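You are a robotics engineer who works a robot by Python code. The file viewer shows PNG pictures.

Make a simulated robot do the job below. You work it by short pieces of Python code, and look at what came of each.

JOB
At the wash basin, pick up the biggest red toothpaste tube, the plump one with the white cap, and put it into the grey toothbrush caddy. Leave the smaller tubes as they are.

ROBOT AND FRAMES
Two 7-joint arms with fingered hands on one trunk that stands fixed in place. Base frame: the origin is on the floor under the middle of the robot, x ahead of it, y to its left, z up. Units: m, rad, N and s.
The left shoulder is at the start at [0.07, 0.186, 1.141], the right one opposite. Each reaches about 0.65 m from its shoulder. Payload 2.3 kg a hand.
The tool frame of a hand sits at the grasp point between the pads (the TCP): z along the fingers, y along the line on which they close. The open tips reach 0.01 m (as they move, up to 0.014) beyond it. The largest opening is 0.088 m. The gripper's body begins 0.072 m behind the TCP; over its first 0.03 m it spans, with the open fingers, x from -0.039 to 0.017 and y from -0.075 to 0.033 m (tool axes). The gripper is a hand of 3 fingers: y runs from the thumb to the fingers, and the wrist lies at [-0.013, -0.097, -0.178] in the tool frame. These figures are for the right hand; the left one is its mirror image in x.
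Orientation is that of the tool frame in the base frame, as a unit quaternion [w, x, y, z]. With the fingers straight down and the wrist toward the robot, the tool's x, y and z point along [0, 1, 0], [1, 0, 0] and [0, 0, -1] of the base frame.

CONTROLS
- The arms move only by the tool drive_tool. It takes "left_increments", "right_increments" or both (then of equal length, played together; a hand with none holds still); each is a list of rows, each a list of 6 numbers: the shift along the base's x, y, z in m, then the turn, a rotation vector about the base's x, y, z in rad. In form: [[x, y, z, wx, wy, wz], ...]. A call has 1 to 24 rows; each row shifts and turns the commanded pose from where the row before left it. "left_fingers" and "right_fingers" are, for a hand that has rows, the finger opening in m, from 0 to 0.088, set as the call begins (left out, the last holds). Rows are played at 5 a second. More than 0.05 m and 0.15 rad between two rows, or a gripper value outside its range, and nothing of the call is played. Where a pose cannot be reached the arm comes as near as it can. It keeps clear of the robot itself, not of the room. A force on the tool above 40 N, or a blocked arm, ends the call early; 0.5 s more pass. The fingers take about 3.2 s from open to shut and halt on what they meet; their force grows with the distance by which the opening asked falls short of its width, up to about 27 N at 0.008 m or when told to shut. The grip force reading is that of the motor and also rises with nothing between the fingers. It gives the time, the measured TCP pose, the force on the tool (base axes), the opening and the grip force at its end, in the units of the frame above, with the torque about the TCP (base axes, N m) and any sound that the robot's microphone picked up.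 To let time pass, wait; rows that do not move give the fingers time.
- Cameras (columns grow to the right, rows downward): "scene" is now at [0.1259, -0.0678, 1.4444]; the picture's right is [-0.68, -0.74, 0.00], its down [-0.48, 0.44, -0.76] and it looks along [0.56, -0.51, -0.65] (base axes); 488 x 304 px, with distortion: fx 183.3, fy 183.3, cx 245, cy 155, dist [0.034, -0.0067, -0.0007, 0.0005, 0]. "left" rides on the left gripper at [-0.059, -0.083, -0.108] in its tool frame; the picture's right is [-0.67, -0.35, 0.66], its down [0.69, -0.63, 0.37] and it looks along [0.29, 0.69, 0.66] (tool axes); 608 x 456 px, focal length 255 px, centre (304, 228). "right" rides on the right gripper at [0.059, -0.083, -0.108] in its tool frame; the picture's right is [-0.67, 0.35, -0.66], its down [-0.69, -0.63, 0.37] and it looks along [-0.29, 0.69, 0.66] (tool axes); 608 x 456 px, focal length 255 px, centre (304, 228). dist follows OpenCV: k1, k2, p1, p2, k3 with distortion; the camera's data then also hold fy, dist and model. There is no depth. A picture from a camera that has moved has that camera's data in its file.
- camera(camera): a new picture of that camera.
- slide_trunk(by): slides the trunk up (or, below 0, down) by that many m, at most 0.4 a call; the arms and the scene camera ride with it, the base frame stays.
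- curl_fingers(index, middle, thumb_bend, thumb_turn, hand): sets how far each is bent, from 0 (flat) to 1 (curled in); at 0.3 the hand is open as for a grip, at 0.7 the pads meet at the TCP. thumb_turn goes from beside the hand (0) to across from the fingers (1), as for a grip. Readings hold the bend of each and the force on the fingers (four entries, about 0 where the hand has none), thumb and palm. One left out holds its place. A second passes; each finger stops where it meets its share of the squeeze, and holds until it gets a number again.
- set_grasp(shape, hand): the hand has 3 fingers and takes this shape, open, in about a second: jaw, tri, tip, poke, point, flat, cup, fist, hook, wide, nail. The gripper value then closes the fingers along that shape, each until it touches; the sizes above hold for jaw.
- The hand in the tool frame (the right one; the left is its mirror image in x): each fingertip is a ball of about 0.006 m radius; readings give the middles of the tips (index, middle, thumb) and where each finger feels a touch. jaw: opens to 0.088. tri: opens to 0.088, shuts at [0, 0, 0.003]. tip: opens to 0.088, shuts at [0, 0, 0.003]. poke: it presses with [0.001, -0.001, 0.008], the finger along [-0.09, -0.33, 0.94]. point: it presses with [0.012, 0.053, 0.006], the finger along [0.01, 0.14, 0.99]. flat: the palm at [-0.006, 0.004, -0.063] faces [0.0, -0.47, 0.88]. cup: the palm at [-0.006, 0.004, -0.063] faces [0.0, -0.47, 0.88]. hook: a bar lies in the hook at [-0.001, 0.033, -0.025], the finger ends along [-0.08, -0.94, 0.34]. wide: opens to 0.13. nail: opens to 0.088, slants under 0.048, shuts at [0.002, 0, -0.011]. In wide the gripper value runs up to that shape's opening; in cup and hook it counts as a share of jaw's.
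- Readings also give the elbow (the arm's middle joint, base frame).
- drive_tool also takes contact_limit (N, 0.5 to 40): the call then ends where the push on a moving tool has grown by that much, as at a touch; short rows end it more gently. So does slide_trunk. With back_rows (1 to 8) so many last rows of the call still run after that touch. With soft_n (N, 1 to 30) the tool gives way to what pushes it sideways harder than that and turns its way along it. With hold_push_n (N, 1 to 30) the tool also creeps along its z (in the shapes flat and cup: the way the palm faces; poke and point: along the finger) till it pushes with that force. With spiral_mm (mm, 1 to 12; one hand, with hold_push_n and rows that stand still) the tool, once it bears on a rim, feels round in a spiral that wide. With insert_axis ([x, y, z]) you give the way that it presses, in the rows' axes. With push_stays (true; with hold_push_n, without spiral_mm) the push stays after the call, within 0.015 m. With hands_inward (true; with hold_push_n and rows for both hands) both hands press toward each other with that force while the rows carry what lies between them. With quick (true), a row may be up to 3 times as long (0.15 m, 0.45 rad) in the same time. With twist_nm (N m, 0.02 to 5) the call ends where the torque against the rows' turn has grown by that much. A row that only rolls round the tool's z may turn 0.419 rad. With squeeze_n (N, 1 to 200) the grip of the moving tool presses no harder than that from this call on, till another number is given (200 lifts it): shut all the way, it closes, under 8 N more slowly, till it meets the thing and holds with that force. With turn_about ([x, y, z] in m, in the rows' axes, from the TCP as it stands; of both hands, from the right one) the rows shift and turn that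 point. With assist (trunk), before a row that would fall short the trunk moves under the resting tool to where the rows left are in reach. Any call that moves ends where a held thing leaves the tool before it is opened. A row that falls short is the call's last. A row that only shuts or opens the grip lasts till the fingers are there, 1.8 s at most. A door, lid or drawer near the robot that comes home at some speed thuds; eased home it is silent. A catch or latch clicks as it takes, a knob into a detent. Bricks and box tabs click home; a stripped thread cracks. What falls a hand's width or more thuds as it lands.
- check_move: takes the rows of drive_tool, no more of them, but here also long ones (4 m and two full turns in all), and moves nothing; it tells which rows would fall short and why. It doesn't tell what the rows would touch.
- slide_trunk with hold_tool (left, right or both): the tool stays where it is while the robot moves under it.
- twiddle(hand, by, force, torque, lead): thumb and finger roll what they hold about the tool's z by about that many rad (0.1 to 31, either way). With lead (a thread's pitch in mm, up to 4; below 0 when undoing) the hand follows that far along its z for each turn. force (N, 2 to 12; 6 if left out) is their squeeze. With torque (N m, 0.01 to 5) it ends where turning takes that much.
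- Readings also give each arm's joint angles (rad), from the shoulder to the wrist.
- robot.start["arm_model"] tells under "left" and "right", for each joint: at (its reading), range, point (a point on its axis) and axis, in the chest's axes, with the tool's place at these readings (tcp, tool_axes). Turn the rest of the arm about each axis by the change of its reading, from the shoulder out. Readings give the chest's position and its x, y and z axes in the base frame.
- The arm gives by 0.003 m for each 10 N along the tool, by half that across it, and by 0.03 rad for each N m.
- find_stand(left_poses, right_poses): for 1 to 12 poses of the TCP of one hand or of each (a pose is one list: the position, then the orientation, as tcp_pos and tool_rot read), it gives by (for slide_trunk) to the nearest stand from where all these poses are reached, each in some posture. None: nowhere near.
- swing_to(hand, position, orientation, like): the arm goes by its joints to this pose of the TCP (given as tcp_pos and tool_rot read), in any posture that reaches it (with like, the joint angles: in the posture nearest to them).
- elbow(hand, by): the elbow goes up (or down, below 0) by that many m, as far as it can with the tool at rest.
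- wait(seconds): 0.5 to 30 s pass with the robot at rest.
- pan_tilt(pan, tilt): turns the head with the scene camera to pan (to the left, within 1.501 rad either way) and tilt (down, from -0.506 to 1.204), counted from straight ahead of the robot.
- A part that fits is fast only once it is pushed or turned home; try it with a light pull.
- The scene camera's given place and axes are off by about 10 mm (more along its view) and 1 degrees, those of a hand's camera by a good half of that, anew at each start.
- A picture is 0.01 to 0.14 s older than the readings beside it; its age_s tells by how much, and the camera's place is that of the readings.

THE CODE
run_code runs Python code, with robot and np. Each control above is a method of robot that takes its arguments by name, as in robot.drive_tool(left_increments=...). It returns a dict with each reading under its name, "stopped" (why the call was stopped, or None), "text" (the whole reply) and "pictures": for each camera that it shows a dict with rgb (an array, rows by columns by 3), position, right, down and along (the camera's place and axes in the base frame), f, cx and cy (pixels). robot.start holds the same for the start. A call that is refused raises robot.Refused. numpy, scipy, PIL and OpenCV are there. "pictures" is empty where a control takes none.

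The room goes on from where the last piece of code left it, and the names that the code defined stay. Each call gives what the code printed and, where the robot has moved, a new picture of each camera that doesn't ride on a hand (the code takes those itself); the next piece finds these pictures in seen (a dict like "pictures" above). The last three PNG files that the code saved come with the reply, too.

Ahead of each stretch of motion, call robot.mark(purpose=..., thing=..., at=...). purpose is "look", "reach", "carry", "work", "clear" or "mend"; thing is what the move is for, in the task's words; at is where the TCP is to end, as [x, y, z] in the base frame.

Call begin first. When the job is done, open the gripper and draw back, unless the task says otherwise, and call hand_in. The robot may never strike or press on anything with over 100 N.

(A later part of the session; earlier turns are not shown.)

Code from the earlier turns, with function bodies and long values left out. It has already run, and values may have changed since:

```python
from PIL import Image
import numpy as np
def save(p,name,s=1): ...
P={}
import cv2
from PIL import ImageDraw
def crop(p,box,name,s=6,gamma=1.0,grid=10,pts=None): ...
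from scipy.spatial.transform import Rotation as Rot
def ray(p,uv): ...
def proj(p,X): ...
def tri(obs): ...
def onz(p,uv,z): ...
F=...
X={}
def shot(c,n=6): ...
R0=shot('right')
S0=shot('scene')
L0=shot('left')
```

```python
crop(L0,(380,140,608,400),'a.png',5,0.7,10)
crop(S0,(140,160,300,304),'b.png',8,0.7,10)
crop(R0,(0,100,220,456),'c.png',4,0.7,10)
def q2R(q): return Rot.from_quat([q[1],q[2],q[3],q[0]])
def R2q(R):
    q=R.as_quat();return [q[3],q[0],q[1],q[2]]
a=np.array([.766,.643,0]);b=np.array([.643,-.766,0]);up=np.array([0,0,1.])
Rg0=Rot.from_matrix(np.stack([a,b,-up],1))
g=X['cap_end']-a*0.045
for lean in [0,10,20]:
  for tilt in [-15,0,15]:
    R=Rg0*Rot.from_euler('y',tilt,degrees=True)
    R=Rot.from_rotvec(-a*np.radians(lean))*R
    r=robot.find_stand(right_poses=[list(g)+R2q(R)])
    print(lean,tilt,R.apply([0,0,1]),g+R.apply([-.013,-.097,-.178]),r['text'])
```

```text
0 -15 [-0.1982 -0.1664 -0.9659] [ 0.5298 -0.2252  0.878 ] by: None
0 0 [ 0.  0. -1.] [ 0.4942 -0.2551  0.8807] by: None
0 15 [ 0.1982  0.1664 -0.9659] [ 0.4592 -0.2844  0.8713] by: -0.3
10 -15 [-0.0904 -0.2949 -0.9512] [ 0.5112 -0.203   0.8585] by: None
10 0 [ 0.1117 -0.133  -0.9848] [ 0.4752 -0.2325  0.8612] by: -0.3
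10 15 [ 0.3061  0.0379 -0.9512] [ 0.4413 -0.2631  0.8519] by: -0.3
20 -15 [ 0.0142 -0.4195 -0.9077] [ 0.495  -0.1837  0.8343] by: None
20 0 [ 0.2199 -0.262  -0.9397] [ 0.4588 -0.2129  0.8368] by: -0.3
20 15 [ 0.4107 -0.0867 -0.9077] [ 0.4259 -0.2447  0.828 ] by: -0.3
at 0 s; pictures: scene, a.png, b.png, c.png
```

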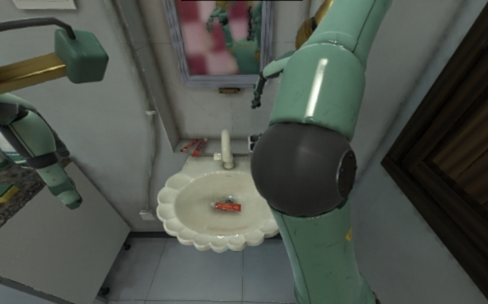

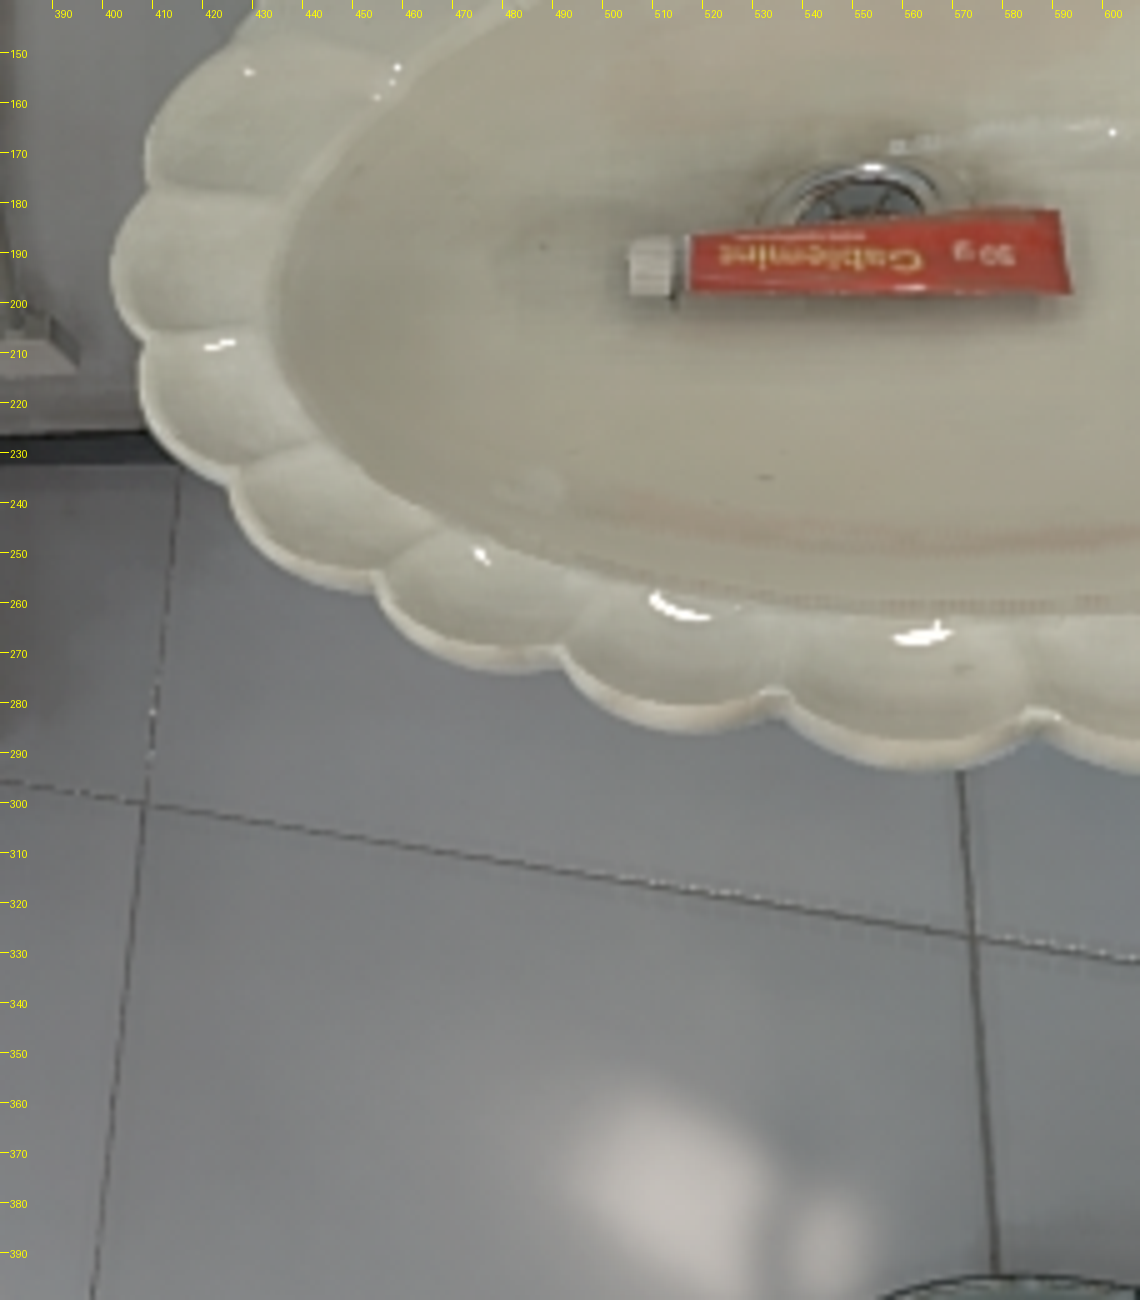

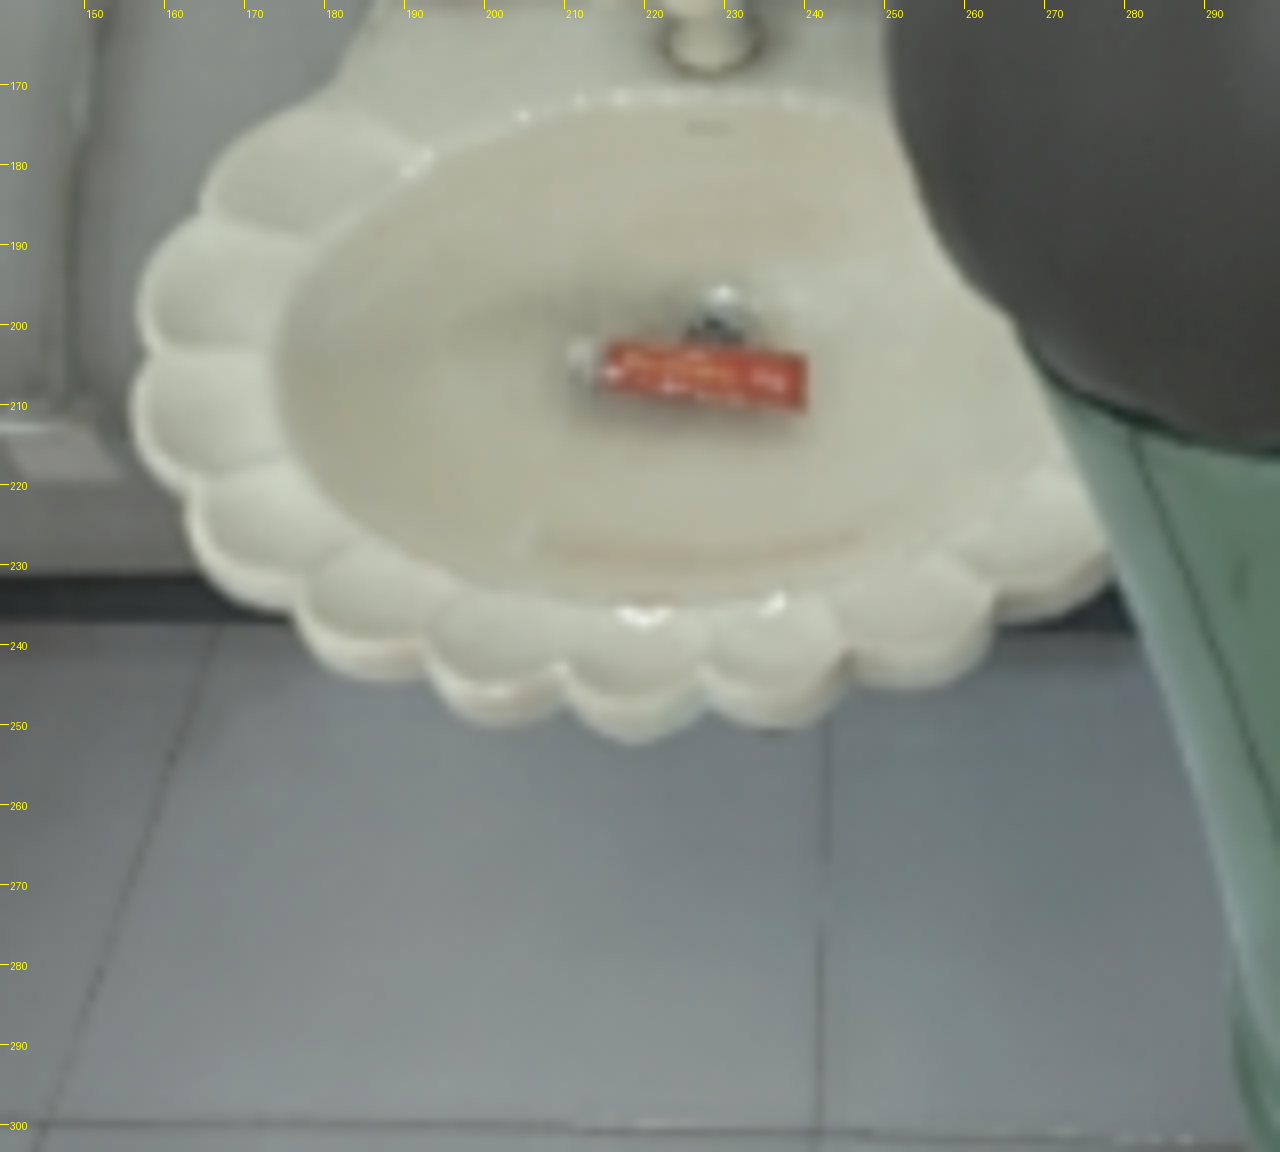

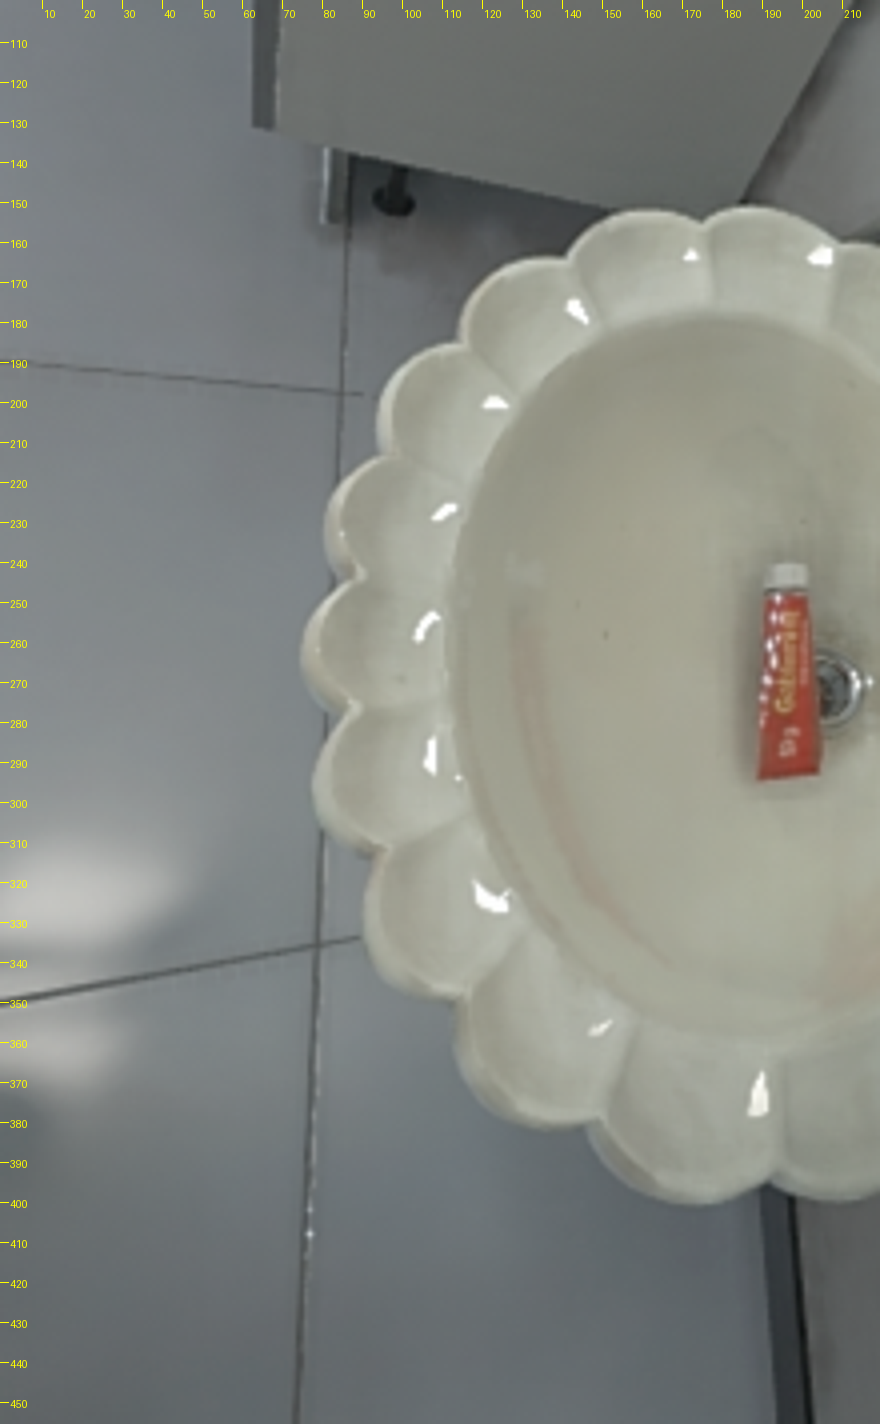

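```python
from scipy.optimize import least_squares
F.update({
'N1':((208.5,160.5),(409.7,177.5),(164.5,186.5)),
'N2':((175.3,155),(408.5,207.5),(158.3,203.5)),
'N3':((141.3,164),(425,236.5),(163,221.5)),
'N4':((114.5,185.3),(455,256),(176.5,234)),
'N5':((97.5,213.5),(491.5,270),(193,240.5)),
'N6':((90,243.3),(535,278),(209.7,243)),
'N7':((88.5,276),(587.5,282),(227.5,243.5)),
'T1':((85,197.3),(408.7,300.3),(145.3,300)),
'T2':((79,335.5),(574.2,327),(242,300.8)),
'sp1':((150.8,258),(532.7,235),None),
'sp2':((200.2,229.7),(488.3,188.7),None),
'sp3':((99.5,269),(572.3,273),None),
'cab_top':((238,55),(289,165),(72,161.5)),
'cab_foot':((98,149.5),(363,286),(104.5,291)),
'clip':((318,106.5),(354,54),(151,112.5)),
})
V={'R0':('right',R0),'L0':('left',L0),'S0':('scene',S0)}
OBS={}
for k,(r,l,s) in F.items():
    if k in('drain',):continue
    OBS[k]={'R0':r,'L0':l}
    if s:OBS[k]['S0']=s
CAL={c:np.zeros(6) for c in['right','left','scene']}
def corr(p,c):
    M=np.stack([p['right'],p['down'],p['along']],1)
    M2=M@Rot.from_rotvec(c[3:]).as_matrix()
    q=dict(p);q['position']=p['position']+M@c[:3];q['right'],q['down'],q['along']=M2.T
    q['cx']=p['cx']-.5;q['cy']=p['cy']-.5
    return q
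def cv(v): return corr(V[v][1],CAL[V[v][0]])
def BA(verbose=True):
    names=[k for k in OBS if len(OBS[k])>1]
    x0=np.concatenate([CAL['right'],CAL['left'],CAL['scene']]+[tri([(cv(v),uv) for v,uv in OBS[k].items()])[0] for k in names])
    idx={v:[i for i,k in enumerate(names) if v in OBS[k]] for v in V}
    uvs={v:np.array([OBS[names[i]][v] for i in idx[v]]) for v in V}
    def res(x):
        cal=dict(right=x[:6],left=x[6:12],scene=x[12:18]);Xs=x[18:].reshape(-1,3)
        r=[]
        for v,(c,p) in V.items():
            if len(idx[v]):
                e=((proj(corr(p,cal[c]),Xs[idx[v]])-uvs[v])/0.6).ravel()
                r.append(np.sign(e)*np.sqrt(2*(np.sqrt(1+e*e)-1)))
        for c,s in(('right',.55),('left',.55),('scene',1)):
            r.append(cal[c]/(s*np.array([.007,.007,.012,.012,.012,.012])))
        r.append([Xs[names.index(k),2]/.005 for k in('T1','T2')])
        return np.concatenate(r)
    s=least_squares(res,x0,x_scale=0.01)
    x=s.x;CAL['right'],CAL['left'],CAL['scene']=x[:6],x[6:12],x[12:18]
    C=np.linalg.inv(s.jac.T@s.jac);sd=np.sqrt(np.diag(C))
    print(CAL,s.cost)
    for i,k in enumerate(names):
        X[k]=x[18+3*i:21+3*i]
        if verbose:print(k,X[k],sd[18+3*i:21+3*i],{v:round(float(np.linalg.norm(proj(cv(v),X[k])[0]-uv)),1) for v,uv in OBS[k].items()})
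BA()
print(tri([(cv('R0'),(290,279)),(cv('S0'),(248.5,151))]),tri([(cv('R0'),(326,274.5)),(cv('S0'),(248,134.5))]))
```

```text
{'right': array([-0.0029, -0.0033, -0.0005,  0.0099, -0.0069, -0.0046]), 'left': array([ 0.0019, -0.003 , -0.0023,  0.0035,  0.0085, -0.0018]), 'scene': array([ 0.0055,  0.0004, -0.0091,  0.0005,  0.0124,  0.0267])} 22.050532616067393
cap_end [ 0.571  -0.285   0.7512] [0.0071 0.0046 0.011 ] {'R0': 0.3, 'L0': 0.3, 'S0': 0.2}
tailA [ 0.4885 -0.39    0.731 ] [0.0061 0.0054 0.0109] {'R0': 0.1, 'L0': 0.2, 'S0': 0.4}
tailB [ 0.4598 -0.3616  0.7379] [0.0058 0.0051 0.0107] {'R0': 0.0, 'L0': 0.0, 'S0': 0.1}
mid_cap [ 0.8018 -0.444   0.91  ] [0.0116 0.0069 0.0101] {'R0': 0.6, 'L0': 0.4, 'S0': 0.1}
mid_tail [ 0.7569 -0.3493  0.8859] [0.0103 0.0054 0.01  ] {'R0': 0.2, 'L0': 0.1, 'S0': 0.1}
small_cap [ 0.8405 -0.4169  0.9086] [0.0122 0.0065 0.0101] {'R0': 0.2, 'L0': 0.4, 'S0': 0.6}
small_tail [ 0.8303 -0.3183  0.889 ] [0.0118 0.0052 0.0102] {'R0': 0.2, 'L0': 0.1, 'S0': 0.2}
logo [ 0.578  -0.401   0.8451] [0.0072 0.0055 0.0098] {'R0': 0.0, 'L0': 0.0, 'S0': 0.0}
niche_front [ 0.8604 -0.2881  0.8783] [0.0125 0.005  0.0106] {'R0': 0.1, 'L0': 0.5, 'S0': 1.1}
niche_back [ 0.9209 -0.365   0.8924] [0.0144 0.0062 0.0109] {'R0': 0.6, 'L0': 0.5, 'S0': 0.1}
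tap_base [ 0.6196 -0.4402  0.8572] [0.0079 0.0062 0.0099] {'R0': 0.4, 'L0': 0.2, 'S0': 0.2}
tap_joint [ 0.6171 -0.4347  0.9409] [0.0078 0.006  0.0088] {'R0': 0.0, 'L0': 0.0}
spout [ 0.5187 -0.3578  1.0105] [0.0064 0.0048 0.0077] {'R0': 0.3, 'L0': 0.1, 'S0': 1.1}
N1 [ 0.6966 -0.1675  0.8679] [0.0089 0.0041 0.0097] {'R0': 0.2, 'L0': 0.5, 'S0': 0.4}
N2 [ 0.6404 -0.1147  0.8622] [0.0079 0.0041 0.0095] {'R0': 0.1, 'L0': 0.3, 'S0': 0.4}
N3 [ 0.5621 -0.0941  0.8578] [0.0071 0.0041 0.0097] {'R0': 1.3, 'L0': 0.9, 'S0': 0.3}
N4 [ 0.4873 -0.1058  0.8625] [0.0059 0.0039 0.0094] {'R0': 0.6, 'L0': 0.3, 'S0': 0.8}
N5 [ 0.4296 -0.1307  0.8608] [0.0053 0.0037 0.0092] {'R0': 0.2, 'L0': 0.2, 'S0': 0.4}
N6 [ 0.3829 -0.1641  0.8644] [0.0048 0.0036 0.0092] {'R0': 0.2, 'L0': 0.1, 'S0': 0.3}
N7 [ 0.3428 -0.203   0.8665] [0.0045 0.0036 0.0092] {'R0': 0.1, 'L0': 0.1, 'S0': 0.1}
T1 [ 0.7782  0.1822 -0.0004] [0.0082 0.0076 0.0049] {'R0': 0.1, 'L0': 0.1, 'S0': 0.3}
T2 [ 0.3494 -0.2435 -0.0002] [0.0071 0.0068 0.0049] {'R0': 0.1, 'L0': 0.3, 'S0': 0.5}
sp1 [ 0.466  -0.2419  0.754 ] [0.0058 0.0042 0.0109] {'R0': 0.2, 'L0': 0.2}
sp2 [ 0.6041 -0.2735  0.7505] [0.0076 0.0046 0.0114] {'R0': 0.2, 'L0': 0.1}
sp3 [ 0.3629 -0.2037  0.8547] [0.0047 0.0036 0.0095] {'R0': 0.1, 'L0': 0.1}
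cab_top [1.189  0.0731 0.8421] [0.0195 0.0073 0.0121] {'R0': 0.3, 'L0': 0.3, 'S0': 0.5}
cab_foot [ 1.0117  0.3524 -0.009 ] [0.018  0.013  0.0291] {'R0': 0.4, 'L0': 0.1, 'S0': 0.4}
clip [ 0.8536 -0.2587  1.1078] [0.0127 0.0044 0.0071] {'R0': 0.1, 'L0': 0.4, 'S0': 0.9}
(array([ 0.5065, -0.4577,  0.9969]), [array([-0.2,  0.5]), array([-0.2, -0.2])]) (array([ 0.577 , -0.5273,  1.0052]), [array([ 0.1, -0.3]), array([0.1, 0.1])])
at 0 s; pictures: none, as the robot has not moved
```

```python
u=np.array([.70,.714,0]);u/=np.linalg.norm(u);n=np.array([u[1],-u[0],0])
def un(Xw): return np.array([Xw@u,Xw@n,Xw[2]])
for uv in [(292.5,282),(308,279.5),(297.5,306.5),(313,303),(312.5,280),(326,277.5),(330.5,299),(299,310),(302,329)]:
    print(uv,un(onz(cv('R0'),uv,0.99)))
print('base',un(onz(cv('R0'),(262.5,298),0.86)),un(onz(cv('R0'),(268,335),0.86)))
for k in['cap_end','tailA','tailB','spout','tap_base','niche_front','niche_back','N7']:print(k,un(X[k]))
AM=robot.start['arm_model']['right']
def fk(q,chest=np.array(robot.start['chest position'])):
    R=np.eye(3);t=np.zeros(3);pts=[]
    for i in range(7):
        p=np.array(AM['point'][i]);ax=np.array(AM['axis'][i]);ax/=np.linalg.norm(ax)
        pts.append(R@p+t)
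        Ri=Rot.from_rotvec(ax*(q[i]-AM['at'][i])).as_matrix()
        t=R@(p-Ri@p)+t;R=R@Ri
    return R@np.array(AM['tcp'])+t+chest,Rot.from_matrix(R@np.array(AM['tool_axes']).T),np.array(pts)+chest
tail=(X['tailA']+X['tailB'])/2
a=X['cap_end']-tail;print(np.linalg.norm(a));a3=a/np.linalg.norm(a);a[2]=0;a/=np.linalg.norm(a);b=np.array([a[1],-a[0],0])
Rg0=Rot.from_matrix(np.stack([a,b,-up],1))
g=X['cap_end']-a3*0.04
print(a,g)
for lean in [0,10]:
  for tilt in [-30,-20,-10,0,15]:
    R=Rg0*Rot.from_euler('y',tilt,degrees=True)
    R=Rot.from_rotvec(-a*np.radians(lean))*R
    r=robot.find_stand(right_poses=[list(g)+R2q(R)])
    print(lean,tilt,R.apply([0,0,1]),g+R.apply([-.013,-.097,-.178]),r['text'])
c=onz(cv('R0'),(302,293),0.99);print('comp',c)
for yaw in [-65,-45,-25,-5]:
  for tilt in [0,10,20,30]:
    f=np.array([np.cos(np.radians(yaw)),np.sin(np.radians(yaw)),0])
    R=Rot.from_matrix(np.stack([up,np.cross(f,up),f],1))*Rot.from_euler('y',-tilt,degrees=True)
    r=robot.find_stand(right_poses=[list(c+up*h)+R2q(R) for h in(0.02,0.12)])
    print(yaw,tilt,R.apply([0,0,1]),c+R.apply([-.013,-.097,-.178]),'cam',un(c+up*.02+R.apply([.059,-.083,-.108])),r['text'])
```

```text
(292.5, 282) [0.0231 0.6935 0.99  ]
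(308, 279.5) [0.0236 0.7376 0.99  ]
(297.5, 306.5) [-0.0251  0.6926  0.99  ]
(313, 303) [-0.0254  0.7359  0.99  ]
(312.5, 280) [0.0212 0.7505 0.99  ]
(326, 277.5) [0.0223 0.795  0.99  ]
(330.5, 299) [-0.0258  0.7915  0.99  ]
(299, 310) [-0.0321  0.6944  0.99  ]
(302, 329) [-0.0669  0.6916  0.99  ]
base [0.0137 0.704  0.86  ] [-0.0689  0.7009  0.86  ]
cap_end [0.1963 0.6073 0.7512]
tailA [0.0635 0.6218 0.731 ]
tailB [0.0636 0.5815 0.7379]
spout [0.1076 0.6208 1.0105]
tap_base [0.1194 0.7506 0.8572]
niche_front [0.3966 0.8161 0.8783]
niche_back [0.3841 0.9131 0.8924]
N7 [0.095  0.3868 0.8665]
0.133904883113068
[0.7295 0.6839 0.    ] [ 0.5421 -0.3121  0.7462]
0 -30 [-0.3648 -0.342  -0.866 ] [ 0.5325 -0.1882  0.9068] by: None
0 -20 [-0.2495 -0.2339 -0.9397] [ 0.5112 -0.2081  0.9179] by: None
0 -10 [-0.1267 -0.1188 -0.9848] [ 0.4889 -0.229   0.9237] by: None
0 0 [ 0.  0. -1.] [ 0.4663 -0.2502  0.9242] by: -0.2
0 15 [ 0.1888  0.177  -0.9659] [ 0.433  -0.2814  0.9147] by: -0.2
10 -30 [-0.2619 -0.4517 -0.8529] [ 0.5144 -0.1689  0.8875] by: None
10 -20 [-0.1379 -0.353  -0.9254] [ 0.4919 -0.1874  0.8984] by: None
10 -10 [-0.0097 -0.2435 -0.9698] [ 0.4689 -0.2075  0.9042] by: -0.2
10 0 [ 0.1188 -0.1267 -0.9848] [ 0.4461 -0.2288  0.9046] by: -0.2
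10 15 [ 0.3035  0.0547 -0.9513] [ 0.414  -0.2612  0.8953] by: -0.2
comp [ 0.5074 -0.4996  0.99  ]
-65 0 [ 0.4226 -0.9063 -0.    ] [ 0.5201 -0.2973  0.977 ] cam [0.1142 0.6401 1.069 ] by: None
-65 10 [ 0.4162 -0.8925 -0.1736] [ 0.5203 -0.2977  1.0081] cam [0.11   0.6513 1.0869] by: None
-65 20 [ 0.3971 -0.8517 -0.342 ] [ 0.5228 -0.303   1.0387] cam [0.1048 0.6651 1.1024] by: None
-65 30 [ 0.366  -0.7849 -0.5   ] [ 0.5275 -0.313   1.0677] cam [0.0987 0.6813 1.1151] by: None
-45 0 [ 0.7071 -0.7071  0.    ] [ 0.4502 -0.3051  0.977 ] cam [0.0826 0.6049 1.069 ] by: -0.1
-45 10 [ 0.6964 -0.6964 -0.1736] [ 0.4505 -0.3054  1.0081] cam [0.0825 0.6168 1.0869] by: -0.1
-45 20 [ 0.6645 -0.6645 -0.342 ] [ 0.4546 -0.3096  1.0387] cam [0.0823 0.6316 1.1024] by: 0.0
-45 30 [ 0.6124 -0.6124 -0.5   ] [ 0.4624 -0.3174  1.0677] cam [0.0821 0.6489 1.1151] by: 0.0
-25 0 [ 0.9063 -0.4226  0.    ] [ 0.3871 -0.3364  0.977 ] cam [0.0409 0.5826 1.069 ] by: -0.1
-25 10 [ 0.8925 -0.4162 -0.1736] [ 0.3875 -0.3366  1.0081] cam [0.0448 0.5938 1.0869] by: -0.1
-25 20 [ 0.8517 -0.3971 -0.342 ] [ 0.3928 -0.3391  1.0387] cam [0.0497 0.6078 1.1024] by: 0.0
-25 30 [ 0.7849 -0.366  -0.5   ] [ 0.4028 -0.3438  1.0677] cam [0.0555 0.6241 1.1151] by: 0.0
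-5 0 [ 0.9962 -0.0872  0.    ] [ 0.3386 -0.3874  0.977 ] cam [-0.006  0.576  1.069] by: -0.1
-5 10 [ 0.9811 -0.0858 -0.1736] [ 0.339  -0.3875  1.0081] cam [0.0016 0.5851 1.0869] by: 0.0
-5 20 [ 0.9361 -0.0819 -0.342 ] [ 0.3448 -0.388   1.0387] cam [0.011  0.5966 1.1024] by: 0.0
-5 30 [ 0.8627 -0.0755 -0.5   ] [ 0.3559 -0.3889  1.0677] cam [0.0219 0.6099 1.1151] by: 0.0
at 0 s; pictures: scene
```

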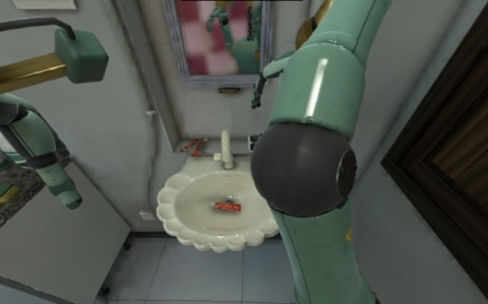

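```python
from scipy.spatial.transform import Slerp
from scipy.interpolate import CubicSpline
ST=robot.start
CMD=[np.array(ST['right_tcp_pos']),q2R(ST['right_tool_rot'])]
def rows_to(wps,N,start=None,ease=True):
    p0,R0_=start or CMD
    ps=np.array([p0]+[w[0] for w in wps]);Rs=Rot.concatenate([R0_]+[w[1] for w in wps])
    d=np.array([max(np.linalg.norm(ps[i+1]-ps[i]),0.25*(Rs[i+1]*Rs[i].inv()).magnitude(),1e-5) for i in range(len(ps)-1)])
    s=np.r_[0,np.cumsum(d)]/d.sum();s[-1]=1
    t=np.linspace(0,1,N+1)
    if ease: t=0.5*t+0.5*(3*t*t-2*t**3)
    pp=CubicSpline(s,ps,bc_type='natural')(t);RR=Slerp(s,Rs)(np.clip(t,0,1))
    return [list(map(float,np.r_[pp[i+1]-pp[i],(RR[i+1]*RR[i].inv()).as_rotvec()])) for i in range(N)]
Rs_=q2R(ST['right_tool_rot']);ps_=np.array(ST['right_tcp_pos'])
def camat(p,R):
    q=dict(cv('R0'));D=R*Rs_.inv()
    q['position']=p+D.apply(q['position']-ps_)
    for k in('right','down','along'):q[k]=D.apply(q[k])
    return q
def W(uu,nn,z): return uu*u+nn*n+up*z
cad=np.array([W(uu,nn,z) for z in(0.99,1.05) for uu,nn in[(0.03,.685),(0.03,.80),(-.085,.80),(-.085,.685)]])
Rg=Rot.from_rotvec(-a*np.radians(6))*Rg0
cands=[(ps_-up*.12,Rs_),(W(.06,.49,1.12),Rg),(W(.09,.49,1.08),Rg),(W(.12,.50,1.02),Rg),(W(.12,.52,.90),Rg),(W(.05,.48,1.15),Slerp([0,1],Rot.concatenate([Rs_,Rg]))(.5))]
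ims=[]
for p,R in cands:
    c=camat(p,R);im=R0['rgb'].copy();q=proj(c,cad).astype(int)
    cv2.polylines(im,[q[:4]],True,(255,255,0),2);cv2.polylines(im,[q[4:]],True,(0,255,255),1)
    cv2.polylines(im,[proj(c,np.array([X['cap_end'],tail])).astype(int)],False,(255,0,0),3)
    ims.append(im)
Image.fromarray(np.vstack([np.hstack(ims[:3]),np.hstack(ims[3:])])).save('a.png')
print(un(g))
for dz in(0.08,0.10,0.12,0.15):
    rows=rows_to([(W(.12,.51,.90+dz),Rg),(g+up*(.04+dz),Rg),(g+up*dz,Rg)],24)
    print(dz,robot.check_move(right_increments=rows)['text'])
```

```text
[0.1566 0.6056 0.7462]
0.08 right hand would fall short: row 4, 5, 6, 7, 8, 9, 10, 11, 12, 13, 14 (row 4: the arm would meet the robot's body; short by 0.02 m and 0.052 rad; another posture of the arm reaches the last pose; with assist the robot looks for a place from which the rows are in reach)
right fingertips at the last pose, as now bent (base frame): [[0.578, -0.343, 0.829], [0.568, -0.353, 0.828], [0.507, -0.274, 0.819]]
0.1 right hand would fall short: row 4, 5, 6, 7, 8, 9, 10, 11, 12, 13 (row 4: the arm would meet the robot's body; short by 0.01 m and 0.017 rad; another posture of the arm reaches the last pose; with assist the robot looks for a place from which the rows are in reach)
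right fingertips at the last pose, as now bent (base frame): [[0.577, -0.342, 0.848], [0.568, -0.353, 0.847], [0.506, -0.274, 0.839]]
0.12 right hand would fall short: row 4, 5, 6, 7, 8, 9, 10, 11, 12, 13 (row 4: the arm would meet the robot's body; short by 0.008 m and 0.017 rad; another posture of the arm reaches the last pose; with assist the robot looks for a place from which the rows are in reach)
right fingertips at the last pose, as now bent (base frame): [[0.578, -0.342, 0.869], [0.568, -0.353, 0.868], [0.507, -0.274, 0.859]]
0.15 right hand would fall short: row 4, 5, 6, 7, 8, 9, 10, 11, 12, 13 (row 4: the arm would meet the robot's body; short by 0.007 m and 0.017 rad; another posture of the arm reaches the last pose; with assist the robot looks for a place from which the rows are in reach)
right fingertips at the last pose, as now bent (base frame): [[0.577, -0.342, 0.899], [0.568, -0.353, 0.898], [0.506, -0.274, 0.889]]
at 0 s; pictures: scene, a.png
```

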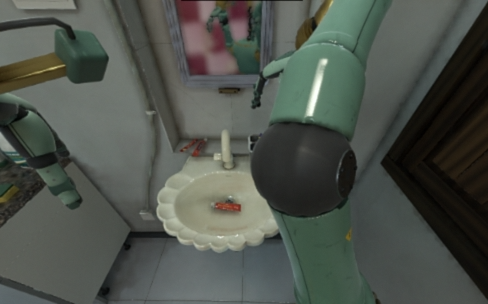

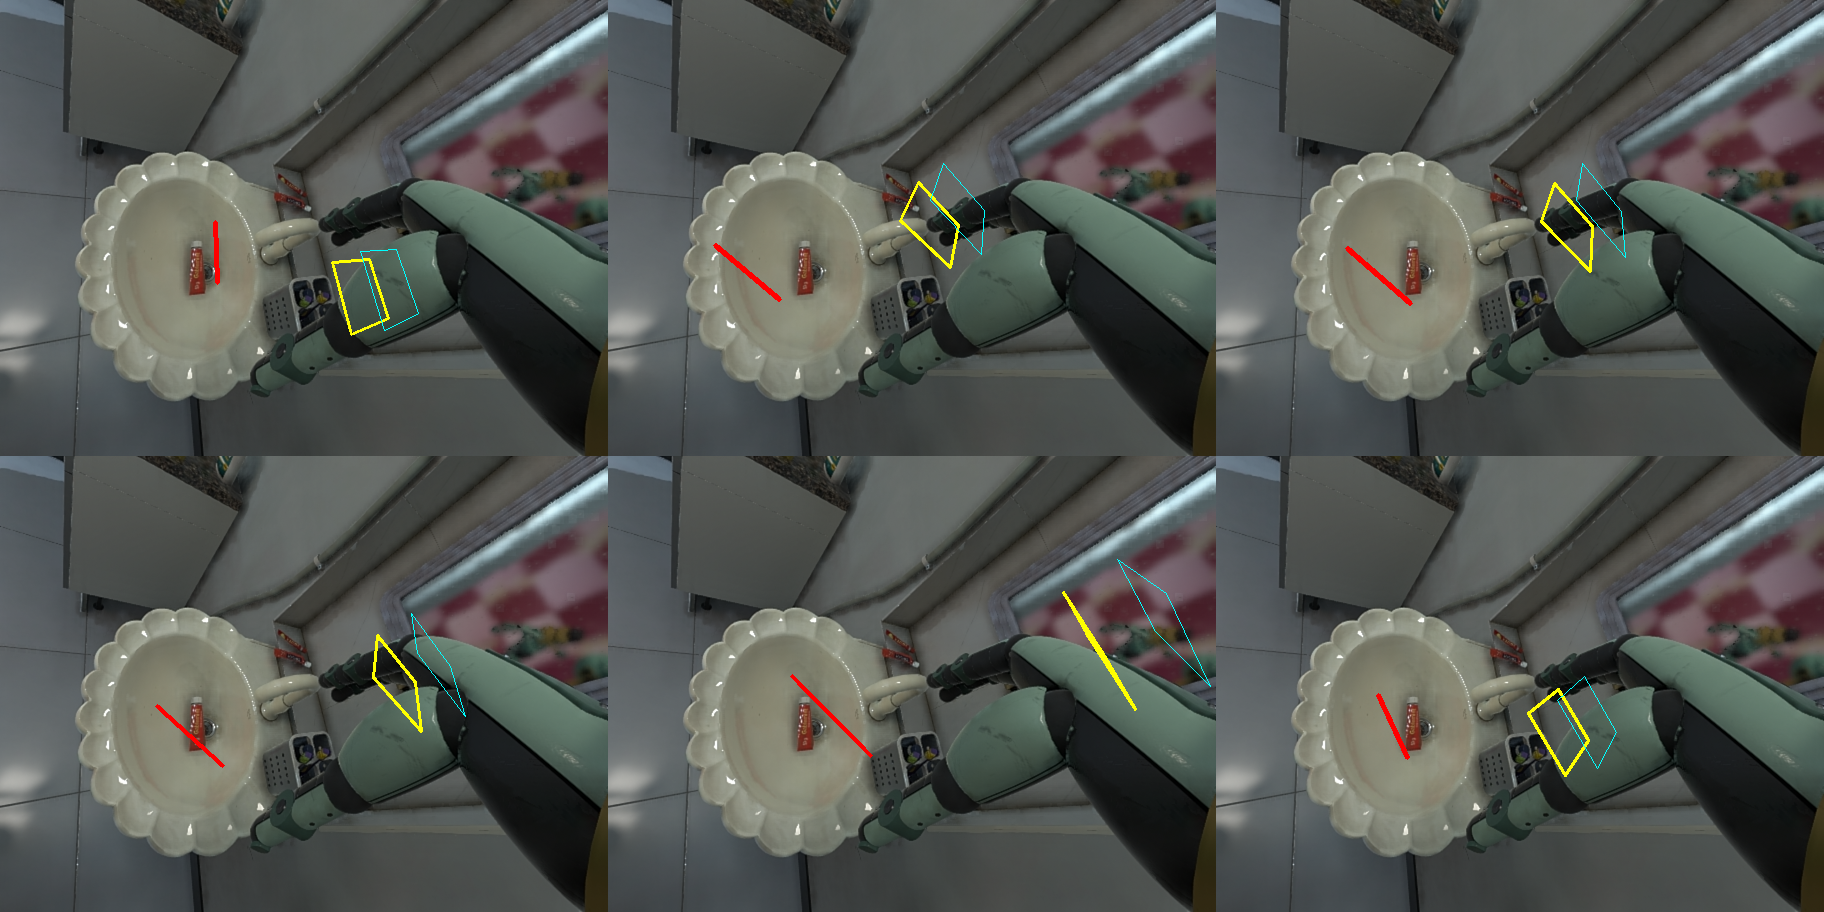

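```python
RNG=np.array(AM['range']);CH0=np.array(ST['chest position'])
def swivel(pts):
    s,e,w=pts[1],pts[3],pts[5];ax=(w-s)/np.linalg.norm(w-s)
    dn=-up-(-up@ax)*ax;dn/=np.linalg.norm(dn);out=np.cross(dn,ax)
    v=e-s;return np.degrees(np.arctan2(v@out,v@dn))
def ik(p,R,q0,dz,sw=None):
    ch=CH0+up*dz
    def f(q):
        t,Rq,pts=fk(q,ch)
        r=[(t-p)*10,(Rq*R.inv()).as_rotvec()*2,(q-q0)*0.003]
        if sw is not None:r.append([((swivel(pts)-sw+180)%360-180)*0.002])
        return np.concatenate(r)
    s=least_squares(f,np.clip(q0,RNG[:,0]+.011,RNG[:,1]-.011),bounds=(RNG[:,0]+.01,RNG[:,1]-.01),max_nfev=60)
    t,Rq,pts=fk(s.x,ch)
    return s.x,np.linalg.norm(t-p),(Rq*R.inv()).magnitude(),pts
q0=np.array(ST['right_joint angles']);print(fk(q0)[0],swivel(fk(q0)[2]))
def Rins(yaw,tilt=0):
    f=np.array([np.cos(np.radians(yaw)),np.sin(np.radians(yaw)),0])
    return Rot.from_matrix(np.stack([up,np.cross(f,up),f],1))*Rot.from_euler('y',-tilt,degrees=True)
for name,p,R,dz in[('look',W(.05,.50,1.17),Rg,-.1),('way',W(.12,.51,.95),Rg,-.1),('grasp',g,Rg,-.1),('ins_hi',c_:=np.array([.507,-.5,1.12]),Rins(-10),-.1),('ins_lo',c_-up*.1,Rins(-10),-.1)]:
    print(name)
    for sw in[-120,-60,0,45,90,135,180]:
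        for w in[(-2,1.5,2),(1,-1.5,-1),(0,1,0),(0,-1,0)]:
            q,e1,e2,pts=ik(p,R,np.r_[1.5,.2,np.radians(sw)*.8,1,w],dz,sw)
            if e1<.002 and e2<.02 and abs(swivel(pts)-sw)<10:print('  ',sw,q.round(2),pts[3].round(3),pts[5].round(3))
```

```text
[ 0.3093 -0.3279  1.281 ] -136.23103422438686
look
   -60 [ 2.06 -0.33 -2.31  1.29 -1.61  1.81  2.82] [ 0.259 -0.128  1.162] [ 0.304 -0.239  1.337]
   -60 [ 2.06 -0.33 -2.31  1.29  1.53 -1.81 -0.32] [ 0.259 -0.128  1.162] [ 0.304 -0.239  1.337]
   -60 [ 2.06 -0.33 -2.31  1.29  1.53 -1.81 -0.32] [ 0.259 -0.128  1.162] [ 0.304 -0.239  1.337]
   90 [ 2.61  0.75  1.33  1.29 -1.75 -1.98  1.05] [ 0.168 -0.325  1.198] [ 0.304 -0.239  1.337]
   90 [ 2.6   0.75  1.34  1.29  1.39  1.99 -2.09] [ 0.169 -0.325  1.197] [ 0.304 -0.239  1.337]
   90 [ 2.61  0.75  1.33  1.29 -1.75 -1.98  1.05] [ 0.168 -0.325  1.198] [ 0.304 -0.239  1.337]
way
   90 [ 1.83  0.92  1.56  1.87 -2.12 -1.81  1.63] [ 0.222 -0.354  1.083] [ 0.36  -0.196  1.117]
   90 [ 1.83  0.92  1.56  1.87  1.02  1.81 -1.51] [ 0.222 -0.354  1.083] [ 0.36  -0.196  1.117]
   90 [ 1.83  0.92  1.56  1.87 -2.12 -1.81  1.63] [ 0.222 -0.354  1.083] [ 0.36  -0.196  1.117]
   135 [ 2.55  0.6   0.53  1.87  1.46  1.2  -1.31] [ 0.196 -0.306  1.194] [ 0.36  -0.196  1.117]
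   135 [ 2.55  0.6   0.53  1.87 -1.68 -1.2   1.83] [ 0.195 -0.306  1.194] [ 0.36  -0.196  1.117]
   180 [ 2.71  0.02 -0.03  1.87  2.    0.56 -1.44] [ 0.188 -0.191  1.24 ] [ 0.36  -0.196  1.117]
grasp
   -120 [ 1.5  -0.28 -0.98  1.01  0.92 -0.31  0.46] [ 0.295 -0.141  1.015] [ 0.454 -0.237  0.913]
   -120 [ 1.5  -0.28 -0.98  1.01  0.91 -0.31  0.46] [ 0.295 -0.141  1.015] [ 0.454 -0.237  0.913]
   -120 [ 1.5  -0.28 -0.98  1.01  0.91 -0.31  0.46] [ 0.295 -0.141  1.015] [ 0.454 -0.237  0.913]
   -60 [ 1.02 -0.3  -2.07  1.01  1.95 -0.81  0.33] [ 0.268 -0.137  0.934] [ 0.454 -0.237  0.913]
   -60 [ 1.02 -0.3  -2.07  1.01  1.95 -0.81  0.33] [ 0.268 -0.137  0.934] [ 0.454 -0.237  0.913]
   -60 [ 1.02 -0.3  -2.07  1.01  1.95 -0.81  0.33] [ 0.268 -0.137  0.934] [ 0.454 -0.237  0.913]
   45 [ 0.86  0.43  2.51  1.01  0.07  1.27 -2.01] [ 0.244 -0.27   0.917] [ 0.454 -0.237  0.913]
   45 [ 0.85  0.43  2.51  1.01  0.07  1.27 -2.01] [ 0.244 -0.27   0.917] [ 0.454 -0.237  0.913]
   90 [ 1.22  0.61  1.62  1.01 -2.52 -1.14  1.52] [ 0.26  -0.298  0.975] [ 0.454 -0.237  0.913]
   90 [ 1.22  0.61  1.62  1.01  0.62  1.14 -1.62] [ 0.26  -0.298  0.975] [ 0.454 -0.237  0.913]
   90 [ 1.22  0.61  1.62  1.01  0.62  1.14 -1.62] [ 0.26  -0.298  0.975] [ 0.454 -0.237  0.913]
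   90 [ 1.22  0.61  1.62  1.01 -2.52 -1.14  1.52] [ 0.26  -0.298  0.975] [ 0.454 -0.237  0.913]
   135 [ 1.6   0.47  0.72  1.01  1.14  0.84 -1.33] [ 0.283 -0.275  1.032] [ 0.454 -0.237  0.913]
   135 [ 1.6   0.47  0.72  1.01 -2.   -0.84  1.81] [ 0.283 -0.275  1.032] [ 0.454 -0.237  0.913]
   180 [ 1.73  0.13 -0.02  1.01  1.77  0.46 -1.26] [ 0.298 -0.216  1.056] [ 0.454 -0.237  0.913]
   180 [ 1.73  0.13 -0.02  1.01 -1.37 -0.46  1.89] [ 0.298 -0.216  1.056] [ 0.454 -0.237  0.913]
ins_hi
   -120 [ 2.07 -0.13 -1.24  1.59 -0.09  0.54  2.67] [ 0.276 -0.178  1.146] [ 0.349 -0.374  1.107]
   -60 [ 1.37 -0.06 -2.1   1.59  2.74 -0.77  0.78] [ 0.298 -0.193  1.008] [ 0.349 -0.374  1.107]
   90 [ 2.15  1.32  1.14  1.59  0.21  1.07 -0.15] [ 0.14  -0.402  1.077] [ 0.349 -0.374  1.107]
   90 [ 2.15  1.32  1.14  1.59  0.21  1.07 -0.15] [ 0.14  -0.402  1.077] [ 0.349 -0.374  1.107]
   90 [ 2.15  1.32  1.14  1.59  0.21  1.07 -0.15] [ 0.14  -0.402  1.077] [ 0.349 -0.374  1.107]
   90 [ 2.15  1.32  1.14  1.59  0.21  1.07 -0.15] [ 0.14  -0.402  1.077] [ 0.349 -0.374  1.107]
   135 [ 2.76  0.85 -0.01  1.59  0.38  0.9   0.51] [ 0.148 -0.358  1.174] [ 0.349 -0.374  1.107]
   135 [ 2.76  0.85 -0.01  1.59  0.38  0.9   0.51] [ 0.148 -0.358  1.174] [ 0.349 -0.374  1.107]
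   135 [ 2.76  0.85 -0.01  1.59  0.38  0.9   0.51] [ 0.148 -0.358  1.174] [ 0.349 -0.374  1.107]
   180 [ 2.6   0.33 -0.5   1.59  0.37  0.67  1.28] [ 0.197 -0.271  1.215] [ 0.349 -0.374  1.107]
   180 [ 2.6   0.34 -0.5   1.59  0.37  0.67  1.28] [ 0.197 -0.271  1.215] [ 0.349 -0.374  1.107]
   180 [ 2.6   0.34 -0.5   1.59  0.37  0.67  1.28] [ 0.197 -0.271  1.215] [ 0.349 -0.374  1.107]
ins_lo
   -120 [ 1.84 -0.08 -1.08  1.62  0.31  0.72  2.41] [ 0.295 -0.188  1.095] [ 0.349 -0.374  1.007]
   -120 [ 1.84 -0.08 -1.08  1.62 -2.84 -0.72 -0.73] [ 0.295 -0.188  1.095] [ 0.349 -0.374  1.007]
   90 [ 1.21  1.36  1.85  1.62 -0.12  1.08  0.08] [ 0.139 -0.405  1.024] [ 0.349 -0.374  1.007]
   90 [ 1.21  1.36  1.85  1.62 -0.12  1.08  0.08] [ 0.139 -0.405  1.024] [ 0.349 -0.374  1.007]
   135 [2.43 0.99 0.11 1.62 0.1  1.08 0.74] [ 0.171 -0.376  1.124] [ 0.349 -0.374  1.007]
   135 [2.43 0.99 0.12 1.62 0.1  1.08 0.74] [ 0.171 -0.376  1.124] [ 0.349 -0.374  1.007]
   135 [2.43 0.99 0.12 1.62 0.1  1.08 0.74] [ 0.171 -0.376  1.124] [ 0.349 -0.374  1.007]
   180 [ 2.33  0.46 -0.39  1.62  0.27  0.97  1.41] [ 0.232 -0.295  1.166] [ 0.349 -0.374  1.007]
   180 [ 2.33  0.46 -0.39  1.62  0.27  0.97  1.41] [ 0.231 -0.295  1.166] [ 0.349 -0.374  1.007]
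   180 [ 2.33  0.46 -0.39  1.62  0.27  0.97  1.41] [ 0.232 -0.295  1.166] [ 0.349 -0.374  1.007]
at 0 s; pictures: none, as the robot has not moved
```

```python
def chk(wps,dz=0,start=None):
    p,R=start or CMD;rows=[]
    for p1,R1 in wps:
        p1=p1+up*dz
        rows.append(list(map(float,np.r_[p1-p,(R1*R.inv()).as_rotvec()])));p,R=p1,R1
    return robot.check_move(right_increments=rows)['text'].split('\n')[0]
def sl(A,B,t): return Slerp([0,1],Rot.concatenate([A,B]))(t)
Ri=Rins(-10)
rest=[(W(.13,.53,.88),Rg),(g+up*.05,Rg),(g,Rg),(g+up*.06,Rg),(W(.06,.55,.92),sl(Rg,Ri,.2)),(W(-.02,.58,1.06),sl(Rg,Ri,.6)),(c_,Ri),(c_-up*.1,Ri)]
for dz in(.1,.13):
  for nm,first in{
 'A':[(W(.0,.52,1.18),sl(Rs_,Rg,.7)),(W(.07,.51,1.0),Rg)],
 'B':[(W(.02,.49,1.08),sl(Rs_,Rg,.3)),(W(.07,.51,.98),sl(Rs_,Rg,.7))],
 'C':[(W(.02,.49,1.08),sl(Rs_,Rg,.0)),(W(.07,.51,.98),sl(Rs_,Rg,.3))],
 'D':[(W(-.02,.52,1.10),sl(Rs_,Rg,.5)),(W(.03,.53,.98),sl(Rs_,Rg,.8))],
 'E':[(W(.0,.54,1.13),Rot.from_rotvec(-a*.45)*sl(Rs_,Rg0,.7)),(W(.05,.53,.98),Rot.from_rotvec(-a*.3)*Rg0)],
 }.items():
    print(dz,nm,chk(first+rest,dz))
```

```text
0.1 A right hand would fall short: row 2, 3, 4, 5, 6, 7 (row 2: the arm would meet the robot's body; short by 0.144 m and 0.175 rad; another posture of the arm reaches the last pose; with assist the robot looks for a place from which the rows are in reach)
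0.1 B right hand would fall short: row 2, 3, 4, 5, 6, 7 (row 2: the arm would meet the robot's body; short by 0.104 m and 0.314 rad; another posture of the arm reaches the last pose; with assist the robot looks for a place from which the rows are in reach)
0.1 C right hand would fall short: row 3, 4, 5, 6, 7 (row 3: the arm would meet the robot's body; short by 0.087 m and 0.436 rad; another posture of the arm reaches the last pose; with assist the robot looks for a place from which the rows are in reach)
0.1 D right hand would fall short: row 3, 4, 5, 6, 7 (row 3: the arm would meet the robot's body; short by 0.116 m and 0.122 rad; another posture of the arm reaches the last pose; with assist the robot looks for a place from which the rows are in reach)
0.1 E right hand would fall short: row 1, 2, 3, 4, 5, 6, 7, 8 (row 1: the arm would meet the robot's body; short by 0.045 m and 0.332 rad; another posture of the arm reaches the last pose; with assist the robot looks for a place from which the rows are in reach)
0.13 A right hand would fall short: row 2, 3, 4, 5, 6, 7 (row 2: the arm would meet the robot's body; short by 0.133 m and 0.175 rad; another posture of the arm reaches the last pose; with assist the robot looks for a place from which the rows are in reach)
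0.13 B right hand would fall short: row 2, 3, 4, 5, 6, 7, 8, 9, 10 (row 2: the arm would meet the robot's body; short by 0.104 m and 0.314 rad; another posture of the arm reaches the last pose; with assist the robot looks for a place from which the rows are in reach)
0.13 C right hand would fall short: row 3, 4, 5, 6, 7 (row 3: the arm would meet the robot's body; short by 0.109 m and 0.541 rad; another posture of the arm reaches the last pose; with assist the robot looks for a place from which the rows are in reach)
0.13 D right hand would fall short: row 2, 3, 4, 5, 6, 7 (row 2: the arm would meet the robot's body; short by 0.073 m and 0.14 rad; another posture of the arm reaches the last pose; with assist the robot looks for a place from which the rows are in reach)
0.13 E right hand would fall short: row 3, 4, 5, 6, 7 (row 3: joint 2, 3 at its end (1 is at the shoulder); short by 0.129 m and 0.192 rad; another posture of the arm reaches the last pose; with assist the robot looks for a place from which the rows are in reach)
at 0 s; pictures: scene
```

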